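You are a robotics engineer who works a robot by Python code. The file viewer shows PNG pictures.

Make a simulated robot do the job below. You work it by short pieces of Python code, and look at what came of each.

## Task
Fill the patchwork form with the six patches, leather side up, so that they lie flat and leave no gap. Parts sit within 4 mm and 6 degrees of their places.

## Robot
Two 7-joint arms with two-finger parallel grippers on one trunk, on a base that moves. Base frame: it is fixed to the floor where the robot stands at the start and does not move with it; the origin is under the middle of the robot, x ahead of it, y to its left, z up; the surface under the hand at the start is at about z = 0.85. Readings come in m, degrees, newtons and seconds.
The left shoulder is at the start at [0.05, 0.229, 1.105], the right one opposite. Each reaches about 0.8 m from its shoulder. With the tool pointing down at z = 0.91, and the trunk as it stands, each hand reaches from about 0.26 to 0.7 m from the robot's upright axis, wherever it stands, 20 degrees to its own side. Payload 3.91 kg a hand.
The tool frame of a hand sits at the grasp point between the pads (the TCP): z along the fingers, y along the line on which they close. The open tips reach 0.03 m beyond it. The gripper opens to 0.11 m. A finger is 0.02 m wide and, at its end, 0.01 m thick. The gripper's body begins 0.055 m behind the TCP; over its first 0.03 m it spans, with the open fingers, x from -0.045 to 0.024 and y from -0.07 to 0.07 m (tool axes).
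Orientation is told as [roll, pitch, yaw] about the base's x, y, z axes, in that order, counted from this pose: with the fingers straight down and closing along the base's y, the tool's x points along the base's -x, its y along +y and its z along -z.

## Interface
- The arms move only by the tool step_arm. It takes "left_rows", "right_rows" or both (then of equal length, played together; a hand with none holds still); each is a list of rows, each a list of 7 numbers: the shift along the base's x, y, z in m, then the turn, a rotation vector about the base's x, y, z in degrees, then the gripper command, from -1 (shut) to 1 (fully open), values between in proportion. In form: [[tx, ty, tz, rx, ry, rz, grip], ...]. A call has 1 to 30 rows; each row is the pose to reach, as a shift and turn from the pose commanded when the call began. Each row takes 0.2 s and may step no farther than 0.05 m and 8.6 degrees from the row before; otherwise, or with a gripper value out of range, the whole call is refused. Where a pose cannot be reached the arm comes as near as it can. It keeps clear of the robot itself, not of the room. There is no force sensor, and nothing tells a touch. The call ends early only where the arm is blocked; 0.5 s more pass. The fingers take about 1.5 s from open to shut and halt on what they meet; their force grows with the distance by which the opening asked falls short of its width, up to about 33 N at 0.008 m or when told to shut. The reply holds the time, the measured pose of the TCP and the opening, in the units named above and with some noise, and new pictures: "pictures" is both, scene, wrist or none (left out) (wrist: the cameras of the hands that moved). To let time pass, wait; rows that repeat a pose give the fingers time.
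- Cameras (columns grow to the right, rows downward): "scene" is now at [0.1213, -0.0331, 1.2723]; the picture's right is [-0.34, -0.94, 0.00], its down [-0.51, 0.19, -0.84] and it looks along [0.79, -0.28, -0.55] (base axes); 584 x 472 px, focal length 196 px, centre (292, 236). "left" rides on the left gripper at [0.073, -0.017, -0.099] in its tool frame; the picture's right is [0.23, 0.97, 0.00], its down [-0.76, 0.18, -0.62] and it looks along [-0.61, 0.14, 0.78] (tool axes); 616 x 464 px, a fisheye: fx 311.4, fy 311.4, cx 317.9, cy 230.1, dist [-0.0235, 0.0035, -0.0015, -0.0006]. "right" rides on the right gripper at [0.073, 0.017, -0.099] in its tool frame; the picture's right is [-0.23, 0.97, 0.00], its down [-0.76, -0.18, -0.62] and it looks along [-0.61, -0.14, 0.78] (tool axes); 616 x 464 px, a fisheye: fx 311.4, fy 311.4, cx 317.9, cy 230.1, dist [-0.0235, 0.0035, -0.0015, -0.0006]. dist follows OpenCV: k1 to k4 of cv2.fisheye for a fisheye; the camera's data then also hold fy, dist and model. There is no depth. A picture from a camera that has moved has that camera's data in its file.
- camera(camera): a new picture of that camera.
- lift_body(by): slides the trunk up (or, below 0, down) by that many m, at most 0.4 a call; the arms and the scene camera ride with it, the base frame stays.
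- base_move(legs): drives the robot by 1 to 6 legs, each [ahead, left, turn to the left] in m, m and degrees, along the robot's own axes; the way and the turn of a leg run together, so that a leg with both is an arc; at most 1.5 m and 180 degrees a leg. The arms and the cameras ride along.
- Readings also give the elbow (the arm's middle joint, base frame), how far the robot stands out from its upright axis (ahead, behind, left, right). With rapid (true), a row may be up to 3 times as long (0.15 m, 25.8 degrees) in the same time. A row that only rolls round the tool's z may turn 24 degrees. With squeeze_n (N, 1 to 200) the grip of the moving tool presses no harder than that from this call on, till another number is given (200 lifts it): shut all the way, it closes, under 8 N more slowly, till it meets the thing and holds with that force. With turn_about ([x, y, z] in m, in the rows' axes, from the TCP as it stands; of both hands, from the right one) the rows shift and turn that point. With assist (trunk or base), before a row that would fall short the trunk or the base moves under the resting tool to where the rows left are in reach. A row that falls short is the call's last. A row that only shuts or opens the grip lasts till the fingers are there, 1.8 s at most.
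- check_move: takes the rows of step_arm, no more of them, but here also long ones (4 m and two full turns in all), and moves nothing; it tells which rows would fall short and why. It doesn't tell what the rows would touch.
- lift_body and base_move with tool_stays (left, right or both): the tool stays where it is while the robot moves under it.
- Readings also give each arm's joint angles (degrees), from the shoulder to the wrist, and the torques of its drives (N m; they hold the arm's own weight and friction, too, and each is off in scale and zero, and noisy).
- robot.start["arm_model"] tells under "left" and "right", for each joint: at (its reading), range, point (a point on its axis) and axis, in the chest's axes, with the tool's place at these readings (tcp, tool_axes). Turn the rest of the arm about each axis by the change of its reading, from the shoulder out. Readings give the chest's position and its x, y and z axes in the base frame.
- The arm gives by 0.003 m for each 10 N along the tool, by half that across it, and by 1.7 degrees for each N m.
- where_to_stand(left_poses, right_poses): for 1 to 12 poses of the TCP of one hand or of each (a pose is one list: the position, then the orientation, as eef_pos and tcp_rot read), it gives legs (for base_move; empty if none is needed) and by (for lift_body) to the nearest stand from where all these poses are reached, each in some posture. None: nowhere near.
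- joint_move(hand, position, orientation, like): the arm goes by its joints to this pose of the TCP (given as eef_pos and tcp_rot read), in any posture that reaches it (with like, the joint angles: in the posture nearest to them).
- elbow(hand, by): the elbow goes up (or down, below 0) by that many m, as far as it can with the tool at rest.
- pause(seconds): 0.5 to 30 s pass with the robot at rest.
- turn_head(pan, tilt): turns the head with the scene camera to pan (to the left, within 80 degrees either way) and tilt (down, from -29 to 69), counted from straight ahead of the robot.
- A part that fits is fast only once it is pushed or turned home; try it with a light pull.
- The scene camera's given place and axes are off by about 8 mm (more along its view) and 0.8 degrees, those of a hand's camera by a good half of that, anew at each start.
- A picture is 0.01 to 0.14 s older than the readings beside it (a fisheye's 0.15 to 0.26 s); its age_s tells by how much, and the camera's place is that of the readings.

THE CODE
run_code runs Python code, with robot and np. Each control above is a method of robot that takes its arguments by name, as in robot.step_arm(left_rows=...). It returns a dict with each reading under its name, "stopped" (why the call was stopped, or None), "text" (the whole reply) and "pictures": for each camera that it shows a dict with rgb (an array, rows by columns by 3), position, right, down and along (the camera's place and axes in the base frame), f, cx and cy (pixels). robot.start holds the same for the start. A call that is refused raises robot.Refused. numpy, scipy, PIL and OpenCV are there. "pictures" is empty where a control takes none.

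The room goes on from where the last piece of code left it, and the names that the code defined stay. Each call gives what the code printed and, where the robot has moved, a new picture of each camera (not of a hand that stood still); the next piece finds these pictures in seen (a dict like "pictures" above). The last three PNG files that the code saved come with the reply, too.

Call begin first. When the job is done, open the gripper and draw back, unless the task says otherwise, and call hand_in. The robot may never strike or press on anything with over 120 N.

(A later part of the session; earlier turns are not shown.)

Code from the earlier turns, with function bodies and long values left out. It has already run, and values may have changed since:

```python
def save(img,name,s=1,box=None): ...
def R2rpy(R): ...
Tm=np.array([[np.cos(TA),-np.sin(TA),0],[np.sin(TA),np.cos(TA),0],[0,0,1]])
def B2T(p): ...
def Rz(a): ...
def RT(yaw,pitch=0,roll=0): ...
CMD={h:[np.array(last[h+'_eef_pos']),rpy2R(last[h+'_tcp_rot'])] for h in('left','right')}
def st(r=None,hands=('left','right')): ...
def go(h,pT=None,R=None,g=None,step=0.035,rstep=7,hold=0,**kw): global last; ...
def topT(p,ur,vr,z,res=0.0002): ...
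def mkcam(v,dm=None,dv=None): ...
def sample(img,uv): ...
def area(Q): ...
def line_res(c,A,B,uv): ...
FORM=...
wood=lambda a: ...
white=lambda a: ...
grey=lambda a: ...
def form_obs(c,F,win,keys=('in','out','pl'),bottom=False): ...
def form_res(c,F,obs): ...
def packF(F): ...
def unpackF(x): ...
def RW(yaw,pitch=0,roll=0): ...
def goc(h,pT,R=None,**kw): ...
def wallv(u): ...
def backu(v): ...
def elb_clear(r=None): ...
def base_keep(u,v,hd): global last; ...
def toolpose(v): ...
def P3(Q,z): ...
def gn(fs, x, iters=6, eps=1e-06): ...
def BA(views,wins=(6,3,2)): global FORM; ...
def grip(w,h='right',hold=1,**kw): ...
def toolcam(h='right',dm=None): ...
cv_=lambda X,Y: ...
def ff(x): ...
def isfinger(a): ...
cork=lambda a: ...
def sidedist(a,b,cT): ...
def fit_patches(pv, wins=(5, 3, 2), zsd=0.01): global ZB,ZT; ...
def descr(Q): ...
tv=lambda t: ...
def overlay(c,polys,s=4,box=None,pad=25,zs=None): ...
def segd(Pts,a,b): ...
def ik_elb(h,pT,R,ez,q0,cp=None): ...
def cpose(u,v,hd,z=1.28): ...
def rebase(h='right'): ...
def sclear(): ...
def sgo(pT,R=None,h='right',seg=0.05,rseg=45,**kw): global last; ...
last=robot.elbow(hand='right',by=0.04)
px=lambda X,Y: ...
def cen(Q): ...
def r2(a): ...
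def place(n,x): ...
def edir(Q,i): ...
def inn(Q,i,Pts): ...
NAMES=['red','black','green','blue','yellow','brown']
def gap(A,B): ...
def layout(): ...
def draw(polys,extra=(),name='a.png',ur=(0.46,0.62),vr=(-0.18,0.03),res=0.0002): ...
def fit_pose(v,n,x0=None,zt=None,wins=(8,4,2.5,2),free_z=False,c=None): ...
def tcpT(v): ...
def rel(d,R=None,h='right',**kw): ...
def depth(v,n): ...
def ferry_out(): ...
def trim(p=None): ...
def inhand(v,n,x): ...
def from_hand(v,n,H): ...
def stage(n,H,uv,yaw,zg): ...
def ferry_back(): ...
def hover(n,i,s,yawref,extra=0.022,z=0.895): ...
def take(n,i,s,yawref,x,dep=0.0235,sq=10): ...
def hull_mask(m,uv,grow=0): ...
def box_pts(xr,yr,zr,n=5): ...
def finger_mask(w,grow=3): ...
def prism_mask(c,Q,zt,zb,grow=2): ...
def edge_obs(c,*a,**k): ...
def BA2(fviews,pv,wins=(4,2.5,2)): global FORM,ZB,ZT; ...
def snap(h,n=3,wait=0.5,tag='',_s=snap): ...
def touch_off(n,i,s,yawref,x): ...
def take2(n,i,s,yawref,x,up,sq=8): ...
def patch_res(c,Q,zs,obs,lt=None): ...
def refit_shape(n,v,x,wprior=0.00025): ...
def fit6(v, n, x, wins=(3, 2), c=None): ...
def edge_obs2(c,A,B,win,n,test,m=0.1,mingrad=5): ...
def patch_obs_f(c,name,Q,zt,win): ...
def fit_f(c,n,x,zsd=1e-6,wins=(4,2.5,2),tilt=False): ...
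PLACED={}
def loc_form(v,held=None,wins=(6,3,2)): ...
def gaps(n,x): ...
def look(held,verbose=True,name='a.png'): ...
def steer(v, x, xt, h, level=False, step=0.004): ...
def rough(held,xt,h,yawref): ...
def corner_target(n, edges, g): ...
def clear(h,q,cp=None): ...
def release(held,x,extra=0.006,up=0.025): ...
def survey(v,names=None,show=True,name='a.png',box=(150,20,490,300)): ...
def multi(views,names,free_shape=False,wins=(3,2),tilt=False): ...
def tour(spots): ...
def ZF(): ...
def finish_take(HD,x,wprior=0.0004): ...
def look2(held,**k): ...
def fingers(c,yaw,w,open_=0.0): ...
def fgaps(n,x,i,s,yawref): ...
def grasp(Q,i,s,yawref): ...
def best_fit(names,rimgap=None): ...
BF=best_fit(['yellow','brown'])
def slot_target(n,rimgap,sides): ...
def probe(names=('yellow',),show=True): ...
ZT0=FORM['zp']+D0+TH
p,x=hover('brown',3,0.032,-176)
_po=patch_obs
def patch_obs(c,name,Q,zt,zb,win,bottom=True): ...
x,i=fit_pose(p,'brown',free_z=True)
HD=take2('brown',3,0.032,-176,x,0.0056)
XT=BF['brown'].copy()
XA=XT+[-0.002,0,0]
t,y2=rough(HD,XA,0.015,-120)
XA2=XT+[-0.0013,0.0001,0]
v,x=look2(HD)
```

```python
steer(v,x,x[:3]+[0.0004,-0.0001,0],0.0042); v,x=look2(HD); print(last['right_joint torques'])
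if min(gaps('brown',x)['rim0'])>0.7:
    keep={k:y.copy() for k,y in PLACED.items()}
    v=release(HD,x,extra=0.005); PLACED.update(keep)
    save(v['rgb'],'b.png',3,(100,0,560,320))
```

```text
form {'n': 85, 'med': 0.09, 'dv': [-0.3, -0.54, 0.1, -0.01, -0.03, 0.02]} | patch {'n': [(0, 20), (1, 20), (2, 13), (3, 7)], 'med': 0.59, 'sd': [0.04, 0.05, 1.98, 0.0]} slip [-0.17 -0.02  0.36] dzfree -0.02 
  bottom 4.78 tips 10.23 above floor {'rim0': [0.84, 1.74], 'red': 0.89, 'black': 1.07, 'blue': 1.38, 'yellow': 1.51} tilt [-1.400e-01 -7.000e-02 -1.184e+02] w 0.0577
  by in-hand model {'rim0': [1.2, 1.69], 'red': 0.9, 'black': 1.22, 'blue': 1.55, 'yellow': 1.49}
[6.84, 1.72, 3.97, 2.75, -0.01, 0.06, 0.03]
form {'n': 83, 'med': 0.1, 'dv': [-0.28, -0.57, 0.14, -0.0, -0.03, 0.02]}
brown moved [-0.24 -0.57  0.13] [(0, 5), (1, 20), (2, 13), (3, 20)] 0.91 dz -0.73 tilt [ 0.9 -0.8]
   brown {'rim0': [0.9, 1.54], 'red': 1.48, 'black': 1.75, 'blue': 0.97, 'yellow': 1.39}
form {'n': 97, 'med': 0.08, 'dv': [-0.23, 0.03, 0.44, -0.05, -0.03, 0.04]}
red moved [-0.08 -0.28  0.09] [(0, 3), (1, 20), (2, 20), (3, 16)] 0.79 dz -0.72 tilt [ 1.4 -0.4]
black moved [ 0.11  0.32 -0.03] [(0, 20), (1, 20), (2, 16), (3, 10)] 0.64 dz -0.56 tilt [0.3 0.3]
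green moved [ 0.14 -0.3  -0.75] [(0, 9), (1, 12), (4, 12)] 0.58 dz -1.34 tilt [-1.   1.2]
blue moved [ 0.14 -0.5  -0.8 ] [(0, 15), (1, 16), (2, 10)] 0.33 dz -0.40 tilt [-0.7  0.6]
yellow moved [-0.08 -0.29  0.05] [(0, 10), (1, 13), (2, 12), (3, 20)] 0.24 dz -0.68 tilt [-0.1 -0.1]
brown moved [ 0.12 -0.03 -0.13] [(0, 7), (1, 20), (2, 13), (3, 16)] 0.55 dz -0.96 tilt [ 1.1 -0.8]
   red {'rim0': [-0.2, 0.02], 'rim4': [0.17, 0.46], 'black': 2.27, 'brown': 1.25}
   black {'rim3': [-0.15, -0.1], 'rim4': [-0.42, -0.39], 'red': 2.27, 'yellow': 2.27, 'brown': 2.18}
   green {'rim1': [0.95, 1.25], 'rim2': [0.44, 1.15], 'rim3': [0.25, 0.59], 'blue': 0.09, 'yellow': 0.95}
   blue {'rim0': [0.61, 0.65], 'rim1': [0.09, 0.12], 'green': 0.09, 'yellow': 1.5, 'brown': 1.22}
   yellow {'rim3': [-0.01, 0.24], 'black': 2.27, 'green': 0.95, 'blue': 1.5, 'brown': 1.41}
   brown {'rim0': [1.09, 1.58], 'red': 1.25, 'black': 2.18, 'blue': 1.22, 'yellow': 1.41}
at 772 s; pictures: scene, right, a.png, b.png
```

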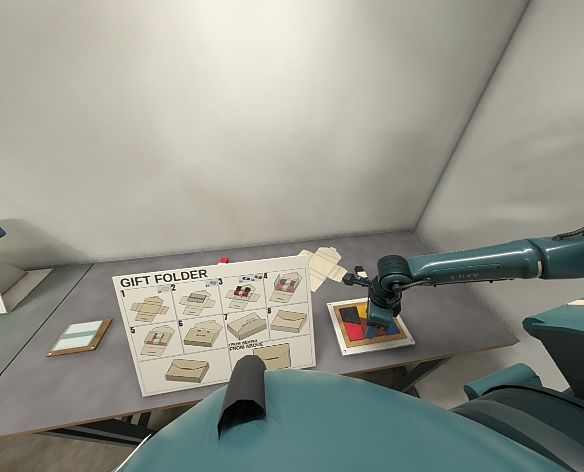

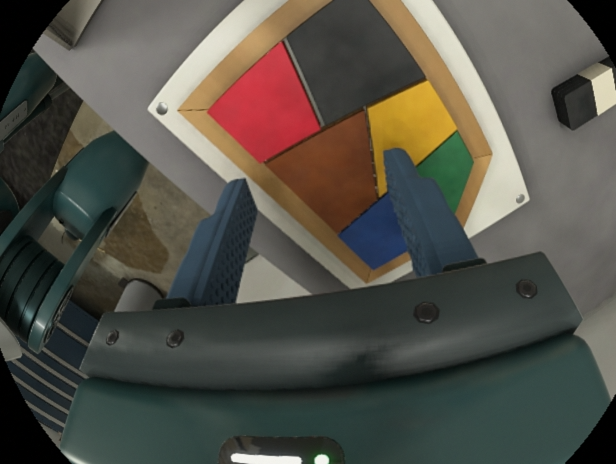

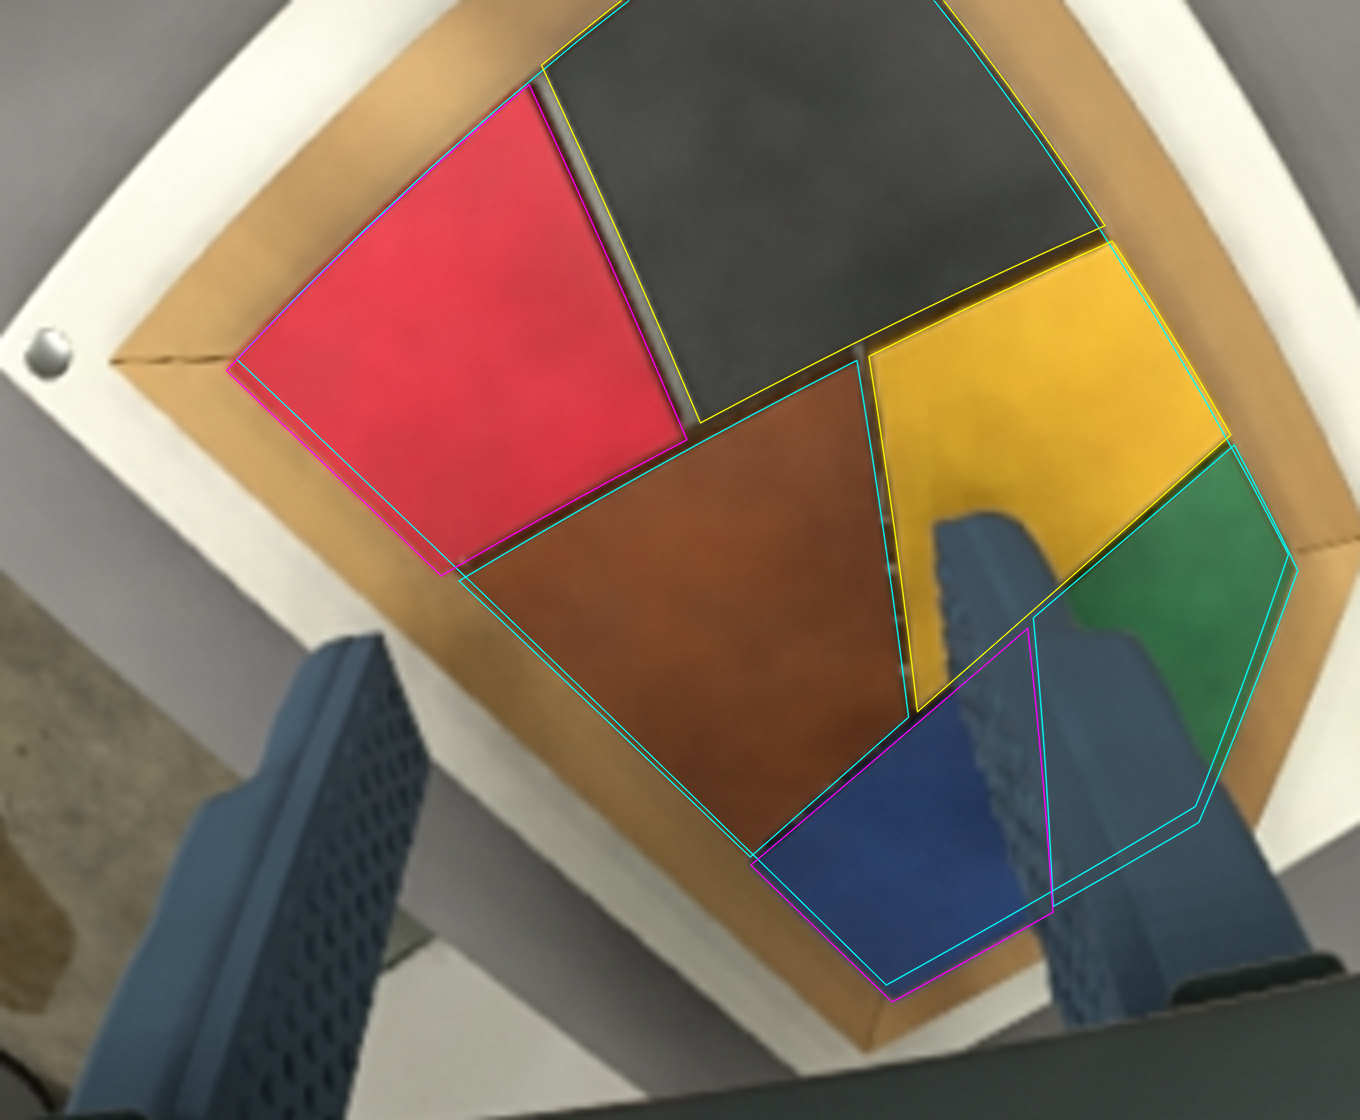

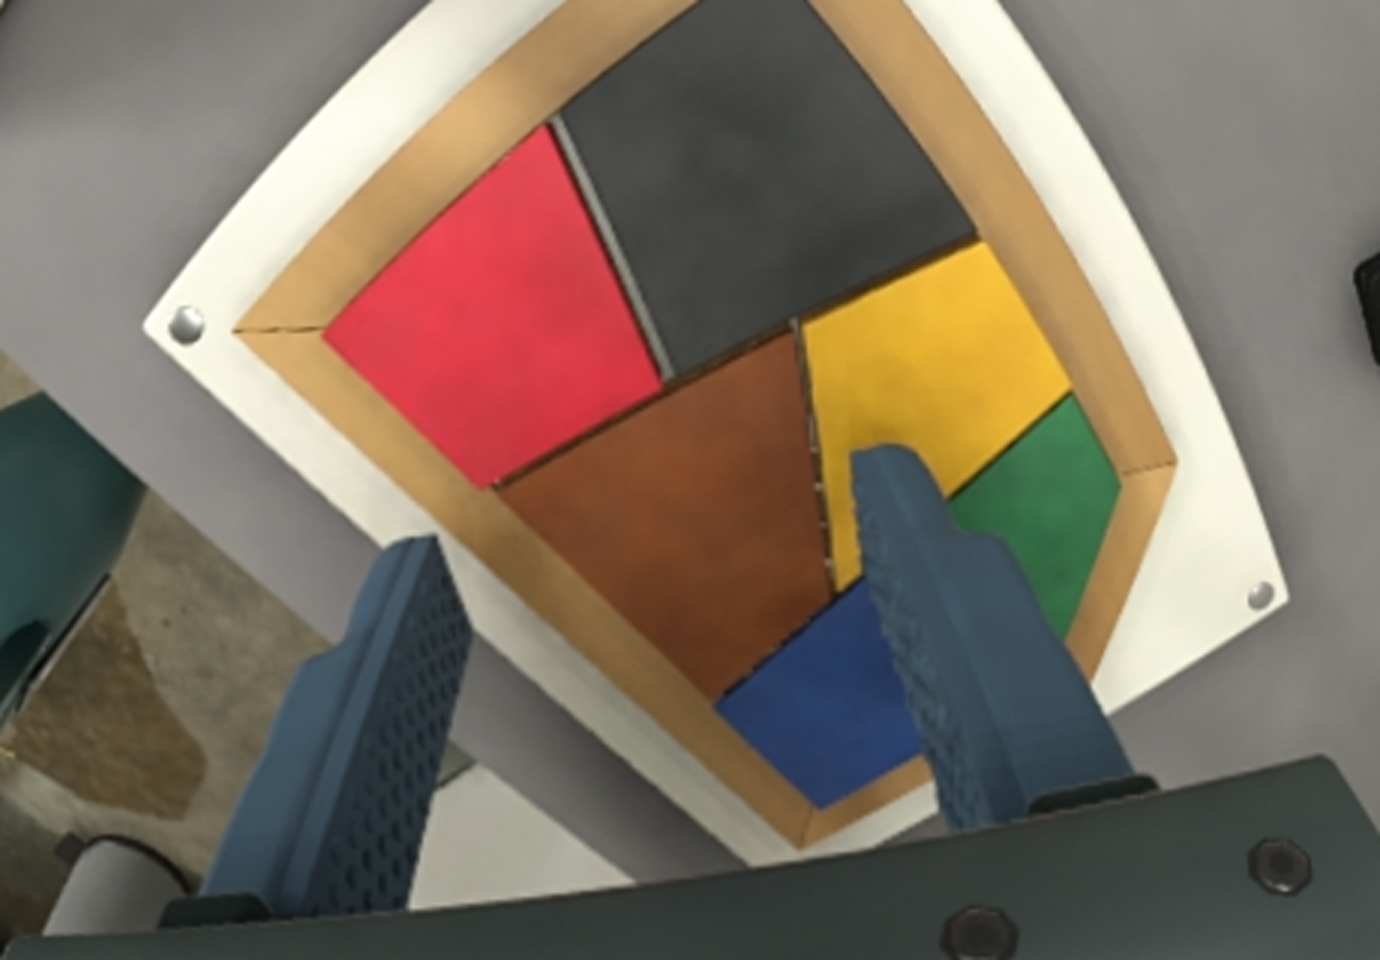

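```python
PLACED['brown']=np.array(PLACED['brown'])
def ZF(): return FORM['zp']+0.0085
F=FORM['in']; fy=np.degrees(edir(F,4))+180-360  # direction of the pocket's short side
Fc=(F[0]+F[4])/2; ev=(F[1]-F[0])/np.linalg.norm(F[1]-F[0]); cq=Fc+ev*0.0245; yq=np.degrees(edir(F,0))-180; print(cq,yq)
sgo([0.53,-0.06,0.93],g=1); sgo([0.54,-0.06,0.93],RT(-200)); sgo([0.54,-0.05,0.93],RT(yq)); sgo([*cq,0.915]); st(hands=['right']); print(sclear())
v,t,_=probe((),False); CMD['right']=[mkcam(v)['t'],mkcam(v)['Rt']]
go('right',[*cq,ZT0+0.012],RT(yq),step=0.006); v,t,_=probe((),False)
rel([*(cq-t[:2]),ZT0+0.006-t[2]],step=0.003); v,t,out=probe(('red','black')); print((t[:2]-cq)*1000,R2rpy(Tm.T@mkcam(v)['Rt']))
```

```text
[ 0.53966549 -0.02587396] -270.78259779297576
right T [ 0.5391 -0.0252  0.9129] rpyT [-0.3  0.1 89.1] w 0.1097 elbT [ 0.428 -0.279  1.218] q [70.1, 62.9, -103.3, 121.5, -115.6, 69.2, 161.4]
chestT [0.179 0.192 1.276] hdgT 6.0 t 779.8
0.0754259083330686
tcp [ 0.5389 -0.0252] tips 22.42 78 0.25 [7.88, 2.41, 4.34, 2.71]
tcp [ 0.54   -0.0255] tips 11.87 75 0.32 [7.71, 1.9, 4.33, 2.76]
tcp [ 0.539  -0.0256] tips 5.61 74 0.35 [7.89, 2.51, 4.28, 2.79]
   red [ 0.04 -0.09  0.09] [(0, 1), (1, 20), (2, 20), (3, 16)] 0.67 {'rim0': [-0.08, 0.15], 'rim4': [-0.03, 0.26], 'black': 2.21, 'brown': 1.47}
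   black [ 0.   -0.12 -0.05] [(0, 9), (1, 18), (2, 20), (3, 16)] 0.66 {'rim3': [-0.06, 0.01], 'rim4': [0.01, 0.05], 'red': 2.29, 'yellow': 1.53, 'brown': 1.73}
[-0.62260098  0.31976293] [1.43690669e-01 2.82305345e-02 8.92283546e+01]
at 784 s; pictures: scene, right, a.png
```

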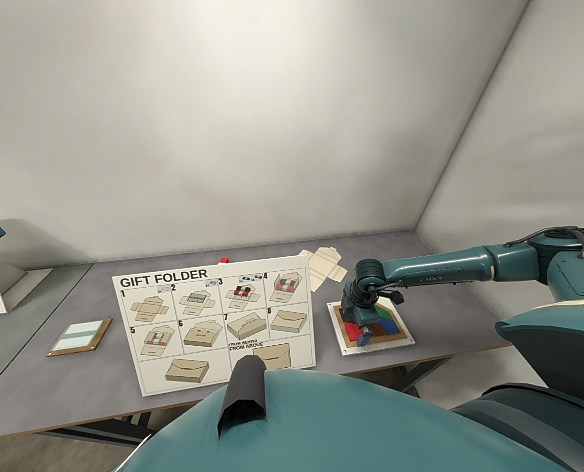

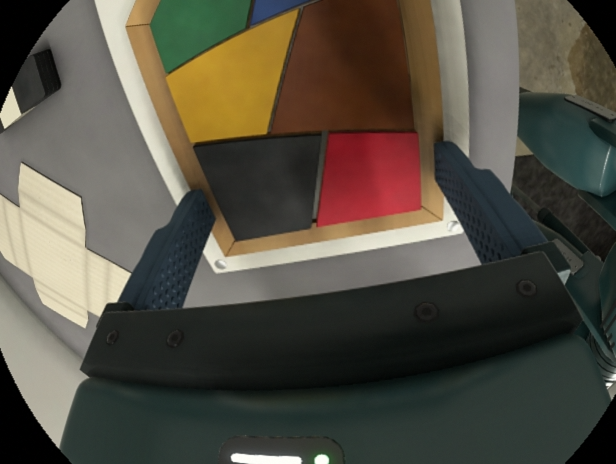

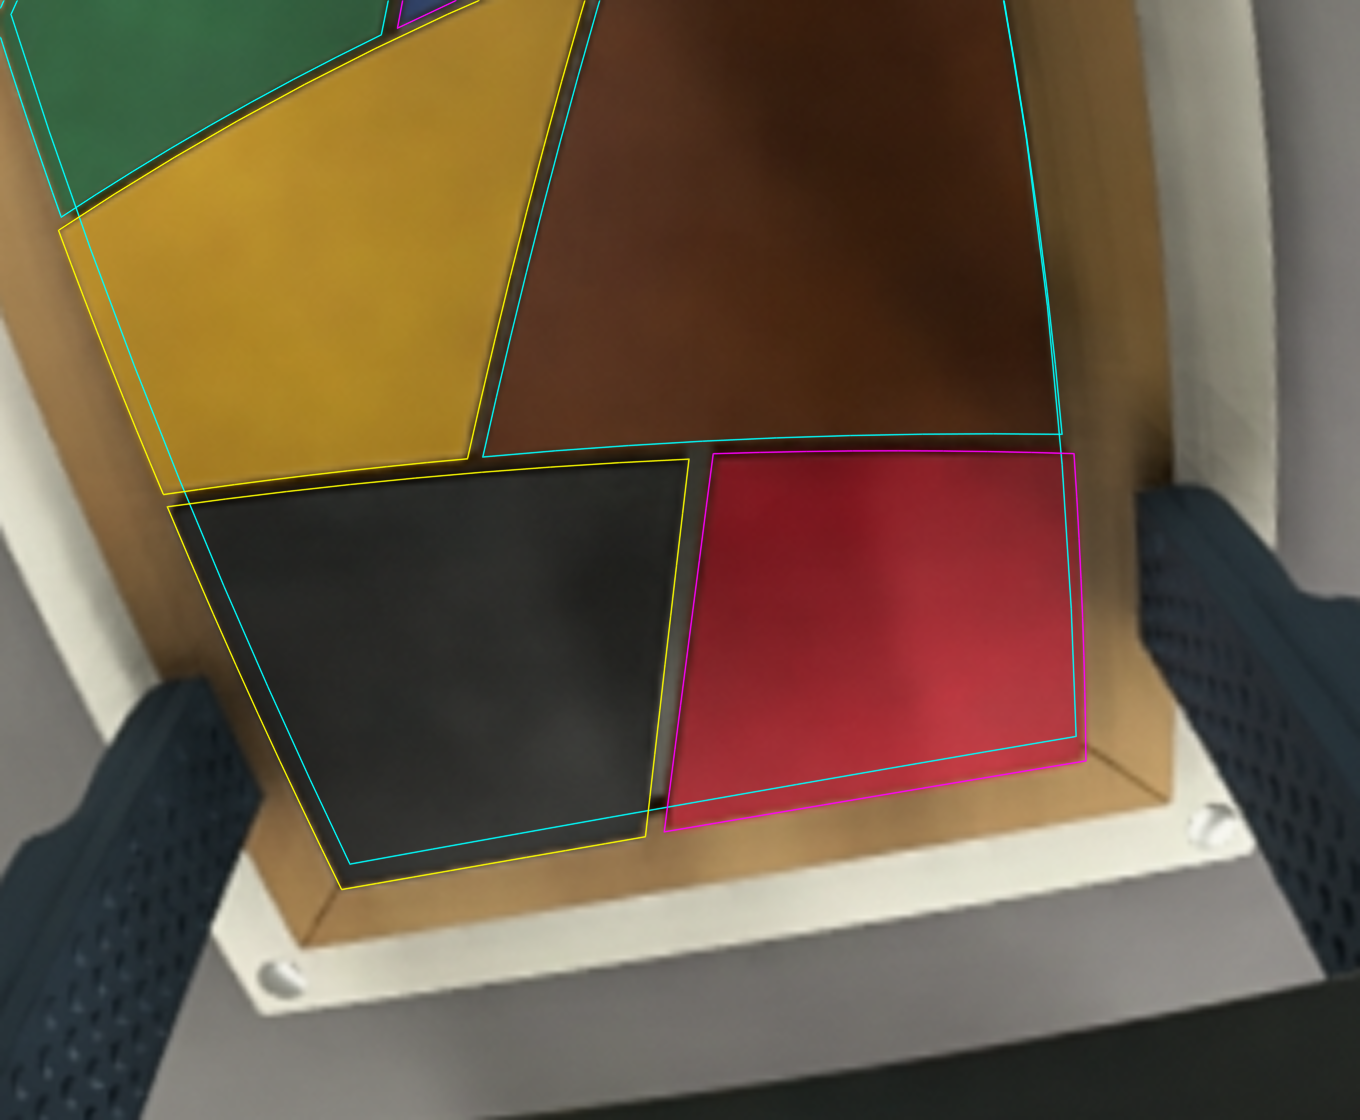

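```python
rel([0.0008,0,0]); v,t,_=probe((),False); print((t[:2]-cq)*1000)
grip(0.1005,hold=2,squeeze_n=4); grip(0.0961,hold=3); v,t,out=probe(('red','black')); print(v['w'])
PLACED.update(out); print(gaps('red',PLACED['red']))
```

```text
tcp [ 0.5402 -0.0257] tips 5.86 74 0.35 [7.77, 2.27, 4.26, 2.8]
[0.55568993 0.17688596]
tcp [ 0.5402 -0.0257] tips 5.86 73 0.34 [7.81, 2.33, 4.29, 2.79]
   red [ 0.82 -0.07  0.32] [(0, 2), (1, 20), (2, 20), (3, 5)] 0.48 {'rim0': [0.77, 0.84], 'rim4': [0.03, 0.11], 'black': 1.6, 'brown': 1.68}
   black [-0.56 -0.16  0.07] [(0, 12), (1, 17), (2, 11), (3, 16)] 1.67 {'rim3': [0.51, 0.56], 'rim4': [0.05, 0.09], 'red': 1.73, 'yellow': 1.45, 'brown': 1.57}
0.0958
{'rim0': [0.77, 0.84], 'rim4': [0.03, 0.11], 'black': 1.1, 'brown': 1.68}
at 789 s; pictures: scene, right, a.png
```

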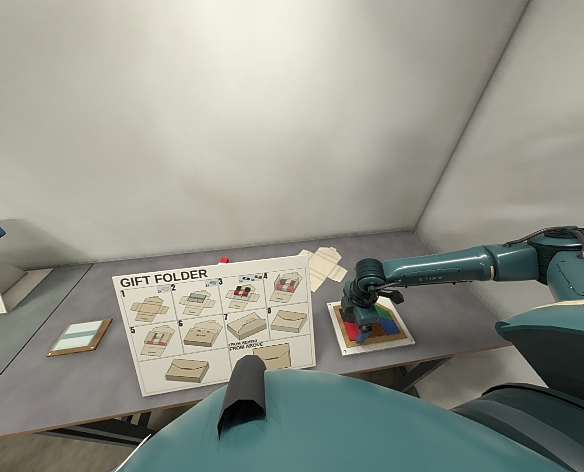

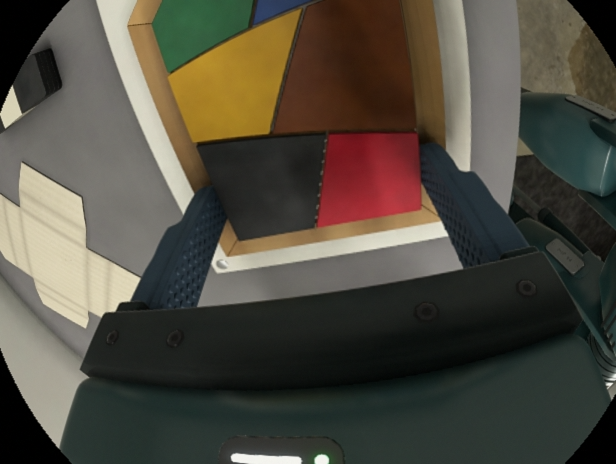

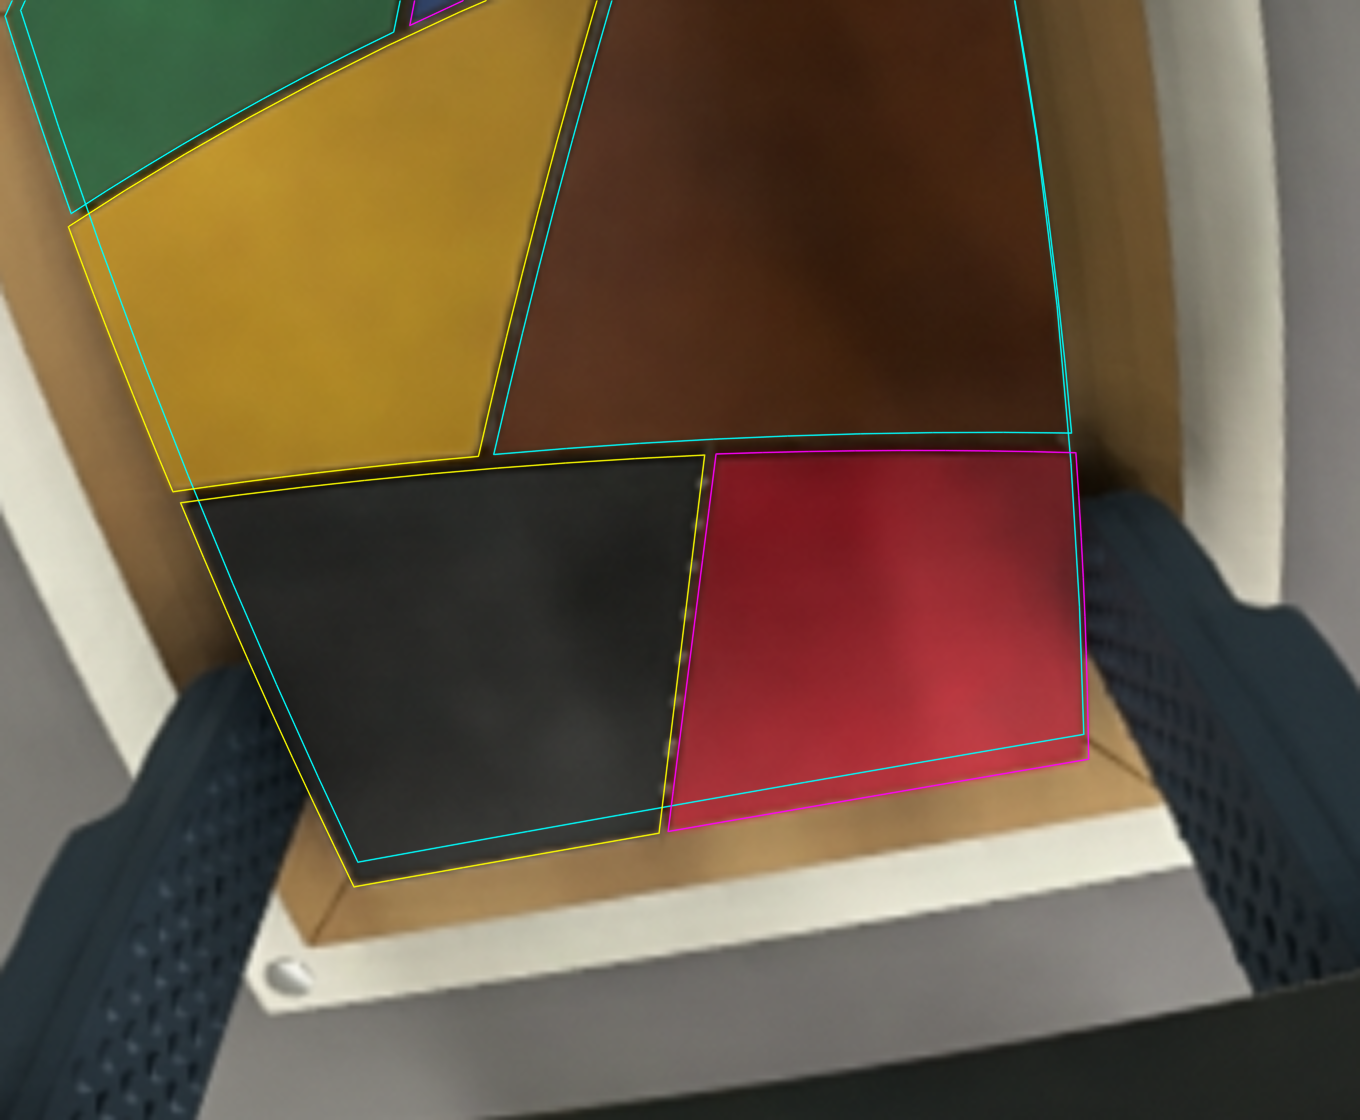

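```python
grip(0.106,hold=2); rel([0,0,0.015],step=0.005); grip(0.040,hold=2)
cl=Fc-ev*0.0135; go('right',[*cl,B2T(CMD['right'][0])[2]],step=0.015); st(hands=['right']); print('sign',sclear())
v,t,_=probe((),False)
rel([*(cl-t[:2]),ZT0+0.011-t[2]],step=0.004); v,t,_=probe((),False)
rel([*(cl-t[:2]),ZT0+0.0058-t[2]],step=0.003); v,t,out=probe(('red','black')); print((t[:2]-cl)*1000,'sign',sclear())
```

```text
right T [0.5412 0.0122 0.9115] rpyT [ 0.2  0.1 89.2] w 0.0399 elbT [ 0.455 -0.258  1.207] q [69.5, 55.9, -102.6, 119.8, -115.7, 71.1, 166.5]
chestT [0.18  0.191 1.278] hdgT 6.0 t 797.6
sign 0.03933555916855054
tcp [0.541  0.0122] tips 20.87 58 0.16 [8.55, 2.12, 4.42, 2.83]
tcp [0.5396 0.0122] tips 11.27 61 0.18 [8.53, 2.23, 4.36, 2.85]
tcp [0.5405 0.012 ] tips 6.12 59 0.2 [8.59, 2.36, 4.37, 2.9]
   red [0.08 0.15 0.01] [(0, 15), (1, 20), (2, 17), (3, 16)] 0.88 {'rim0': [0.85, 0.9], 'rim4': [-0.11, -0.04], 'black': 1.08, 'brown': 1.85}
   black [-0.42 -0.06 -0.04] [(0, 17), (1, 20), (2, 20), (3, 16)] 0.32 {'rim3': [0.95, 0.95], 'rim4': [0.14, 0.14], 'red': 0.74, 'yellow': 1.3, 'brown': 1.45}
[ 0.34234211 -0.11159429] sign 0.03941769168566685
at 802 s; pictures: scene, right, a.png
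```

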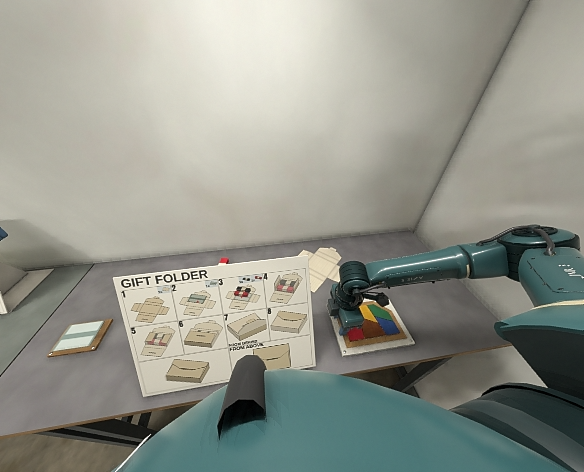

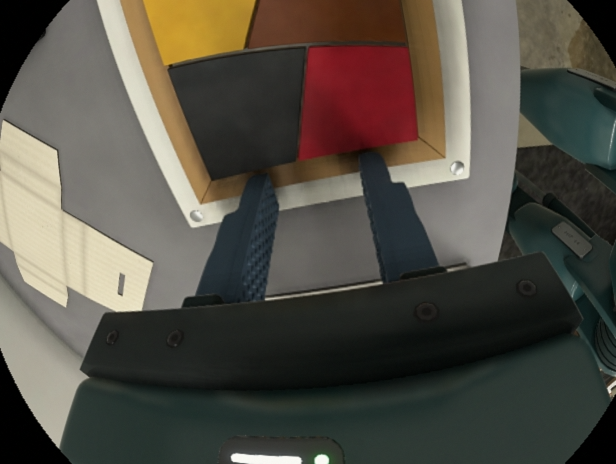

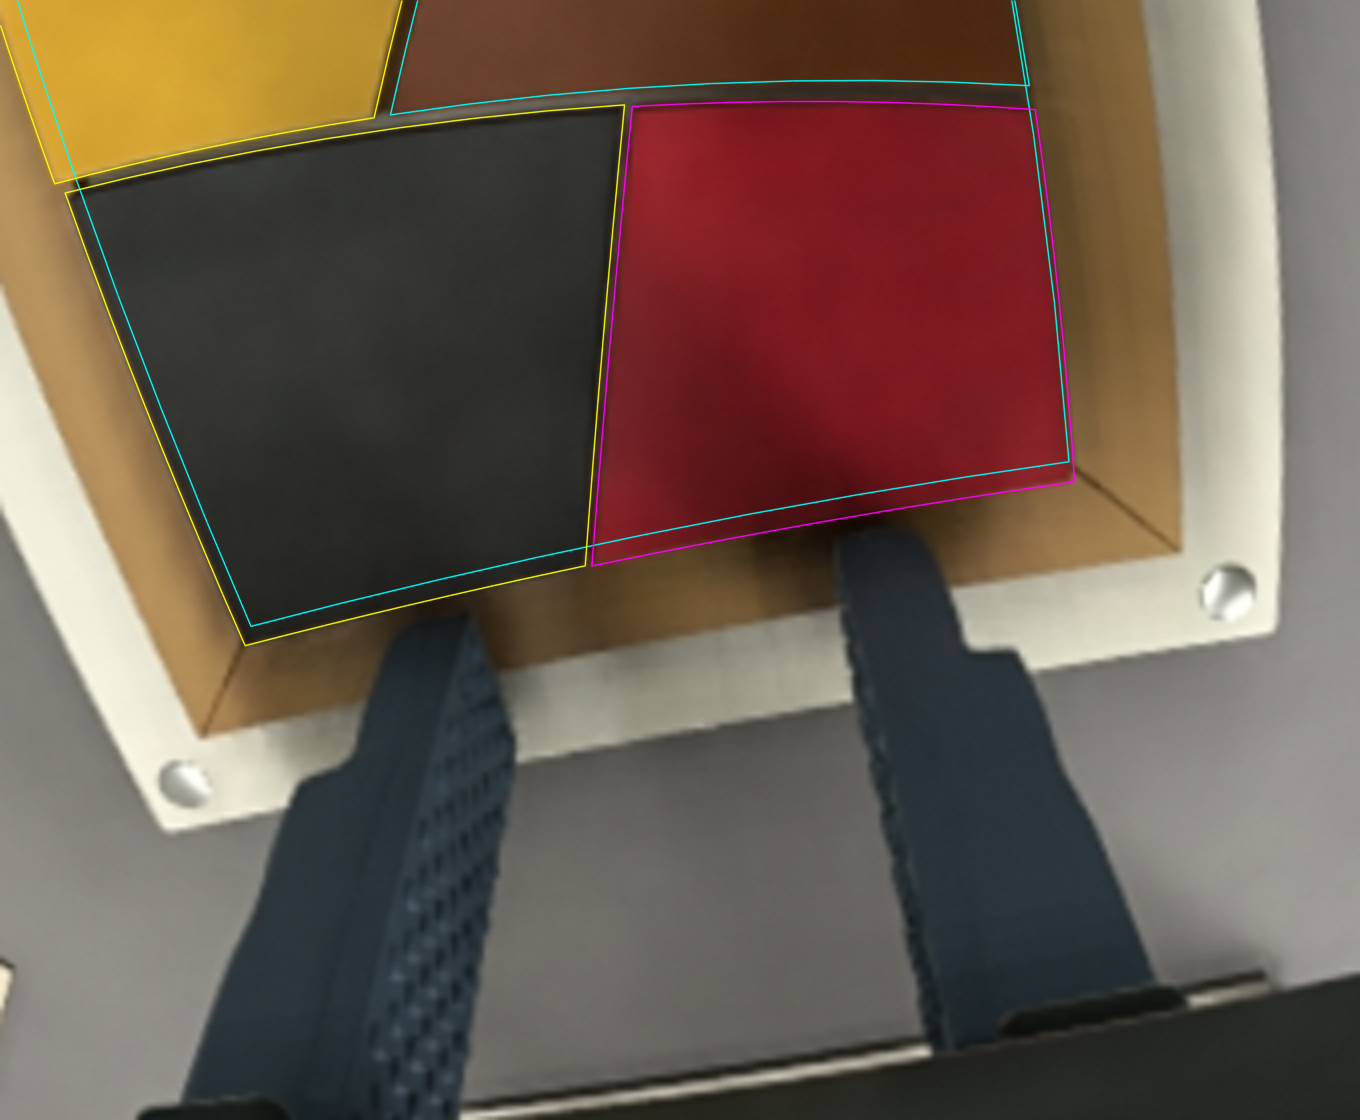

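```python
PLACED.update(out)
rel([*(ev*0.0027),0],step=0.0015); v,t,out=probe(('red','black'))
for k in range(5):
    if np.mean(gaps('red',out['red'])['rim4']+gaps('black',out['black'])['rim4'])>0.55: break
    rel([*(ev*0.0005),0]); v,t,out=probe(('red','black'))
PLACED.update(out)
rel([*(-ev*0.003),0],step=0.0015); rel([0,0,0.03],step=0.008); sgo([0.54,-0.06,0.94])
```

```text
tcp [0.5403 0.0098] tips 6.28 58 0.2 [8.57, 1.66, 4.34, 2.86]
   red [ 0.11  0.01 -0.04] [(0, 15), (1, 20), (2, 14), (3, 16)] 1.17 {'rim0': [0.94, 1.02], 'rim4': [-0.14, -0.04], 'black': 0.61, 'brown': 1.86}
   black [0.02 0.05 0.13] [(0, 15), (1, 20), (2, 20), (3, 10)] 0.45 {'rim3': [0.87, 1.0], 'rim4': [0.03, 0.13], 'red': 0.67, 'yellow': 1.42, 'brown': 1.49}
tcp [0.5403 0.009 ] tips 6.29 58 0.21 [8.48, 1.87, 4.37, 2.9]
   red [ 0.1   0.05 -0.27] [(0, 15), (1, 20), (2, 14), (3, 16)] 1.4 {'rim0': [0.85, 1.1], 'rim4': [-0.27, 0.05], 'black': 0.5, 'brown': 1.82}
   black [ 0.06  0.11 -0.01] [(0, 16), (1, 20), (2, 20), (3, 9)] 0.68 {'rim3': [0.89, 0.9], 'rim4': [0.03, 0.03], 'red': 0.75, 'yellow': 1.41, 'brown': 1.57}
tcp [0.5402 0.009 ] tips 6.27 58 0.21 [8.42, 2.05, 4.38, 2.96]
   red [ 0.07  0.1  -0.27] [(0, 15), (1, 20), (2, 14), (3, 16)] 1.39 {'rim0': [0.83, 1.08], 'rim4': [-0.32, -0.0], 'black': 0.54, 'brown': 1.87}
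   black [ 0.05  0.22 -0.07] [(0, 16), (1, 20), (2, 20), (3, 9)] 0.86 {'rim3': [0.87, 0.94], 'rim4': [-0.1, -0.05], 'red': 0.67, 'yellow': 1.49, 'brown': 1.68}
tcp [0.5399 0.008 ] tips 6.23 57 0.22 [8.44, 1.83, 4.31, 2.93]
   red [-0.11 -1.    0.07] [(0, 11), (1, 20), (2, 14), (3, 16)] 1.22 {'rim0': [0.78, 0.78], 'rim4': [0.92, 0.92], 'black': 0.49, 'brown': 0.87}
   black [ 0.06 -0.13  0.  ] [(0, 16), (1, 19), (2, 20), (3, 10)] 0.57 {'rim3': [0.89, 0.89], 'rim4': [0.26, 0.27], 'red': 0.82, 'yellow': 1.18, 'brown': 1.33}
at 811 s; pictures: scene, right, a.png
```

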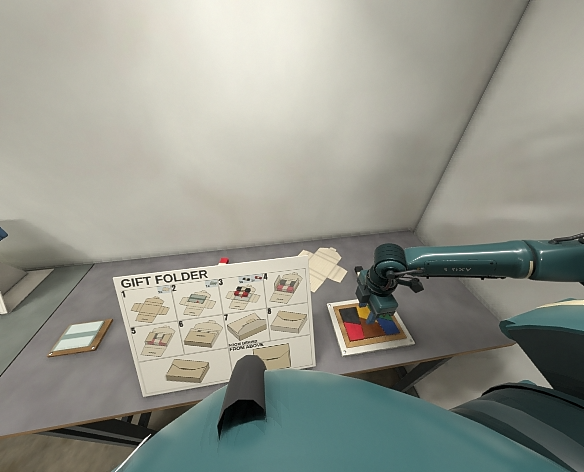

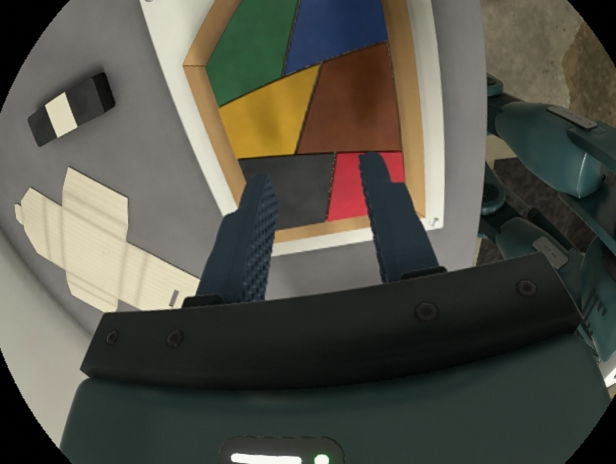

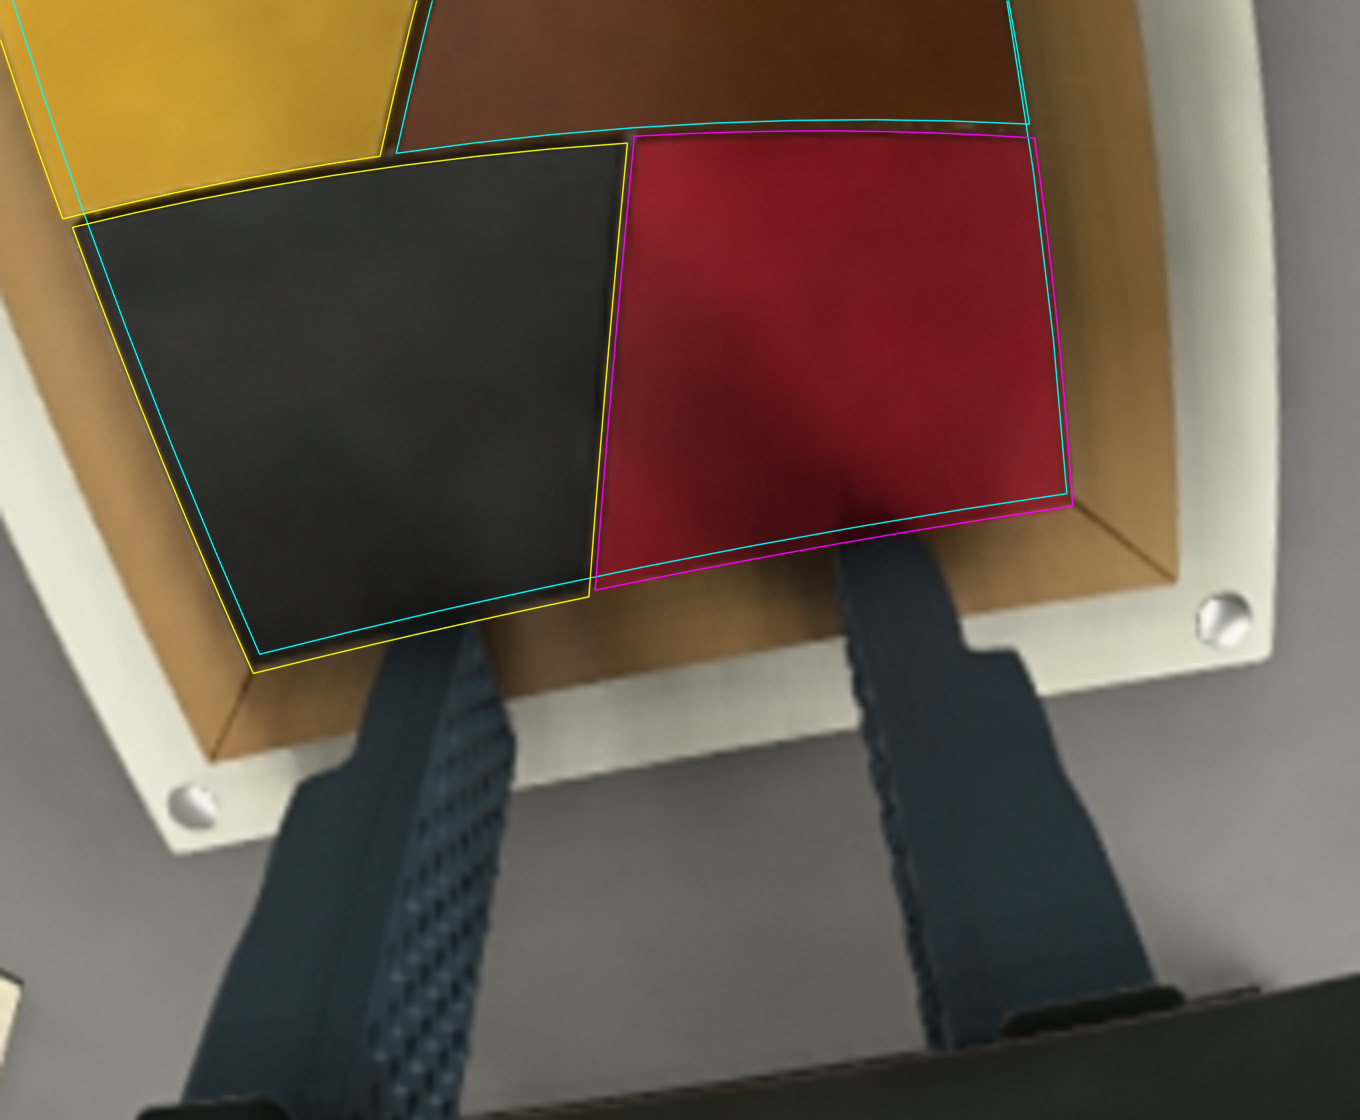

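```python
sgo([0.54,-0.08,0.945],RT(-220),g=1)
vs=tour([([0.54,-0.085,0.945],-175),([0.54,-0.08,0.945],-90),([0.535,-0.085,0.945],-5)])
o=multi(vs,NAMES,tilt=True); LAY=layout()
for n in NAMES: print(n,'off its ideal place by %.1f mm, %.1f deg'%(np.linalg.norm(PLACED[n][:2]-LAY[n][:2])*1e3,(np.degrees(PLACED[n][2]-LAY[n][2])+180)%360-180))
ur=(0.455,0.625);vr=(-0.19,0.035); save(topT(mkcam(vs[0]),ur,vr,ZF(),0.0002),'a.png')
sgo([0.54,-0.15,0.95],RT(-120)); sgo([0.55,-0.25,0.94],RT(-230)); sgo([0.54,-0.22,0.905],RT(-270,0)); p=snap('right',tag='side'); save(p['rgb'],'b.png',4,(170,170,470,320))
```

```text
{'n': 101, 'med': 0.19, 'dv': [-0.3, 0.03, 0.51, 0.01, -0.11, 0.03]}
{'n': 105, 'med': 0.14, 'dv': [-0.45, -0.1, -0.08, -0.04, -0.02, 0.06]}
{'n': 101, 'med': 0.2, 'dv': [0.05, 0.19, -0.98, 0.02, 0.11, 0.07]}
red top above floor 8.91 tilt [ 1.88 -1.05] med 0.93
black top above floor 8.47 tilt [-0.09 -1.92] med 0.88
green top above floor 9.13 tilt [-1.16  1.88] med 0.56
blue top above floor 9.14 tilt [1.6  0.88] med 0.85
yellow top above floor 8.89 tilt [-0.23  0.59] med 0.49
brown top above floor 8.67 tilt [-0.03  0.05] med 0.80
   red {'rim0': [0.69, 0.84], 'rim4': [0.96, 1.16], 'black': 0.73, 'brown': 0.53}
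   black {'rim3': [0.47, 0.85], 'rim4': [0.37, 0.65], 'red': 0.73, 'yellow': 0.85, 'brown': 1.16}
   green {'rim1': [0.98, 1.11], 'rim2': [0.99, 0.99], 'rim3': [0.7, 0.71], 'blue': 0.82, 'yellow': 1.07}
   blue {'rim0': [-0.1, 0.82], 'rim1': [0.36, 1.04], 'green': 0.82, 'yellow': 0.33, 'brown': 0.78}
   yellow {'rim3': [-0.05, 0.16], 'black': 0.85, 'green': 1.07, 'blue': 0.33, 'brown': 1.33}
   brown {'rim0': [1.33, 1.57], 'red': 0.53, 'black': 1.16, 'blue': 0.78, 'yellow': 1.33}
rim gaps [0.83 0.84 0.85 0.85 0.86 0.87 0.87 0.9  0.91 0.91 0.95 0.96 0.99 0.99
 1.   1.   1.01 1.02 1.03]
pair gaps [0.74 0.92 0.91 0.92 0.83 0.83 1.   0.9  0.68]
red off its ideal place by 0.2 mm, -0.2 deg
black off its ideal place by 0.6 mm, -0.4 deg
green off its ideal place by 0.2 mm, -0.1 deg
blue off its ideal place by 0.6 mm, 1.2 deg
yellow off its ideal place by 1.0 mm, 0.2 deg
brown off its ideal place by 0.5 mm, 0.4 deg
at 838 s; pictures: scene, right, left, a.png, b.png
```

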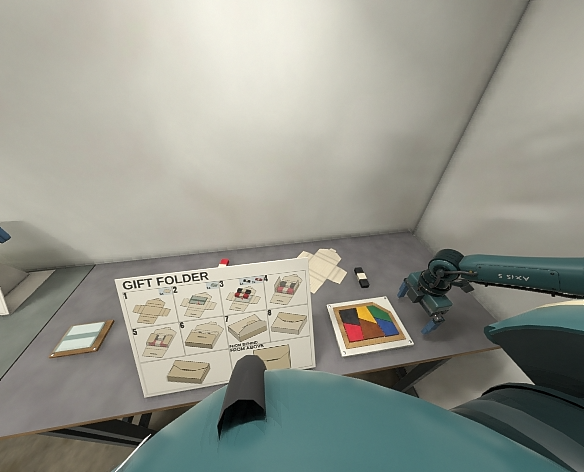

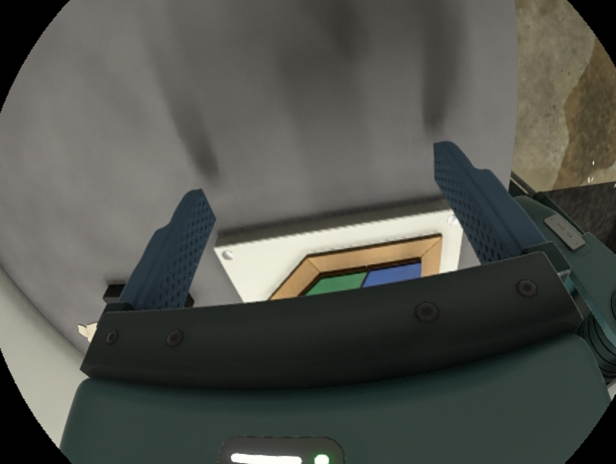

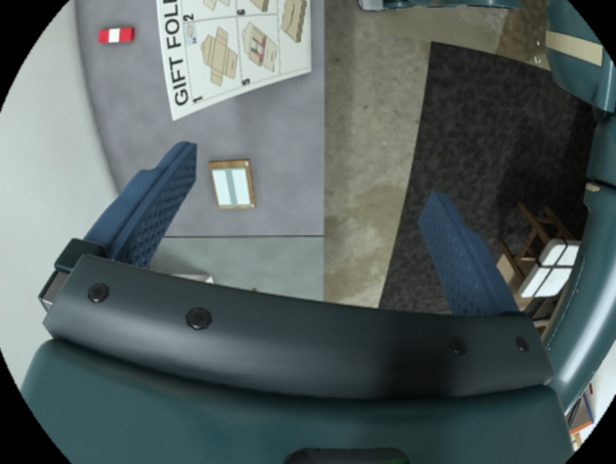

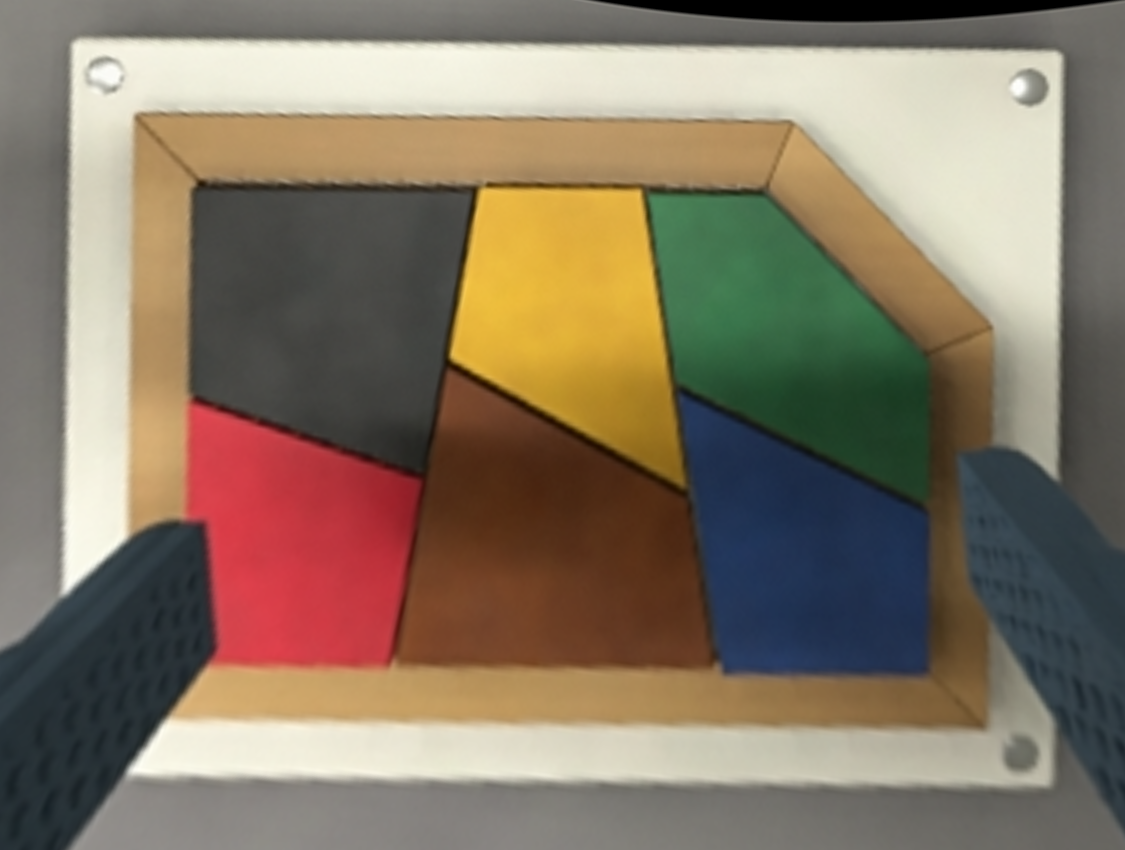

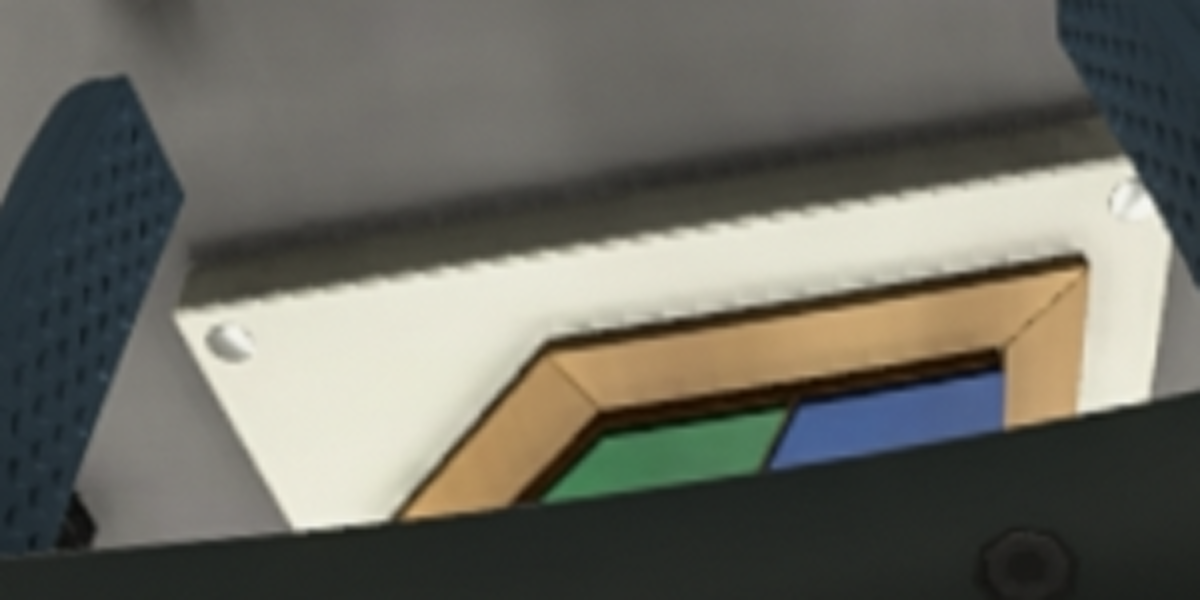

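```python
try:
    sgo([0.54,-0.24,0.96])
    sgo([0.56,-0.24,1.05],RT(-200))
    sgo([0.56,-0.24,1.12])
except Exception as e:
    print('ERR',e)
print(st())
```

```text
left T [0.447  0.5029 1.3377] rpyT [ 0.1  0.  76. ] w 0.1101 elbT [0.272 0.708 1.39 ] q [138.8, 65.8, -95.5, 117.2, -52.2, 114.2, -51.3]
right T [ 0.5599 -0.2402  1.1197] rpyT [ 2.0e-01 -1.0e-01  1.6e+02] w 0.1097 elbT [ 0.277 -0.342  1.293] q [73.6, 95.4, -70.1, 112.3, -87.4, 92.8, 43.3]
chestT [0.18  0.192 1.285] hdgT 6.0 t 843.8
None
at 844 s; pictures: scene, right
```

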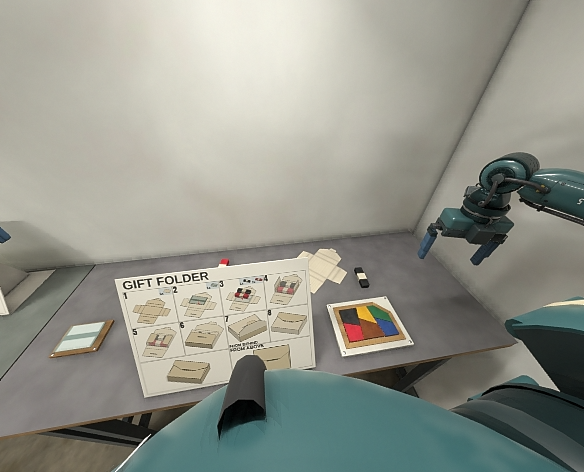

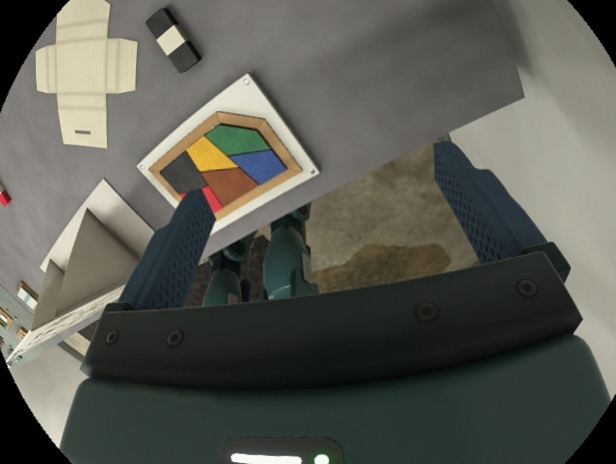

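Request:
hand_in()

```text
Handed in.
```

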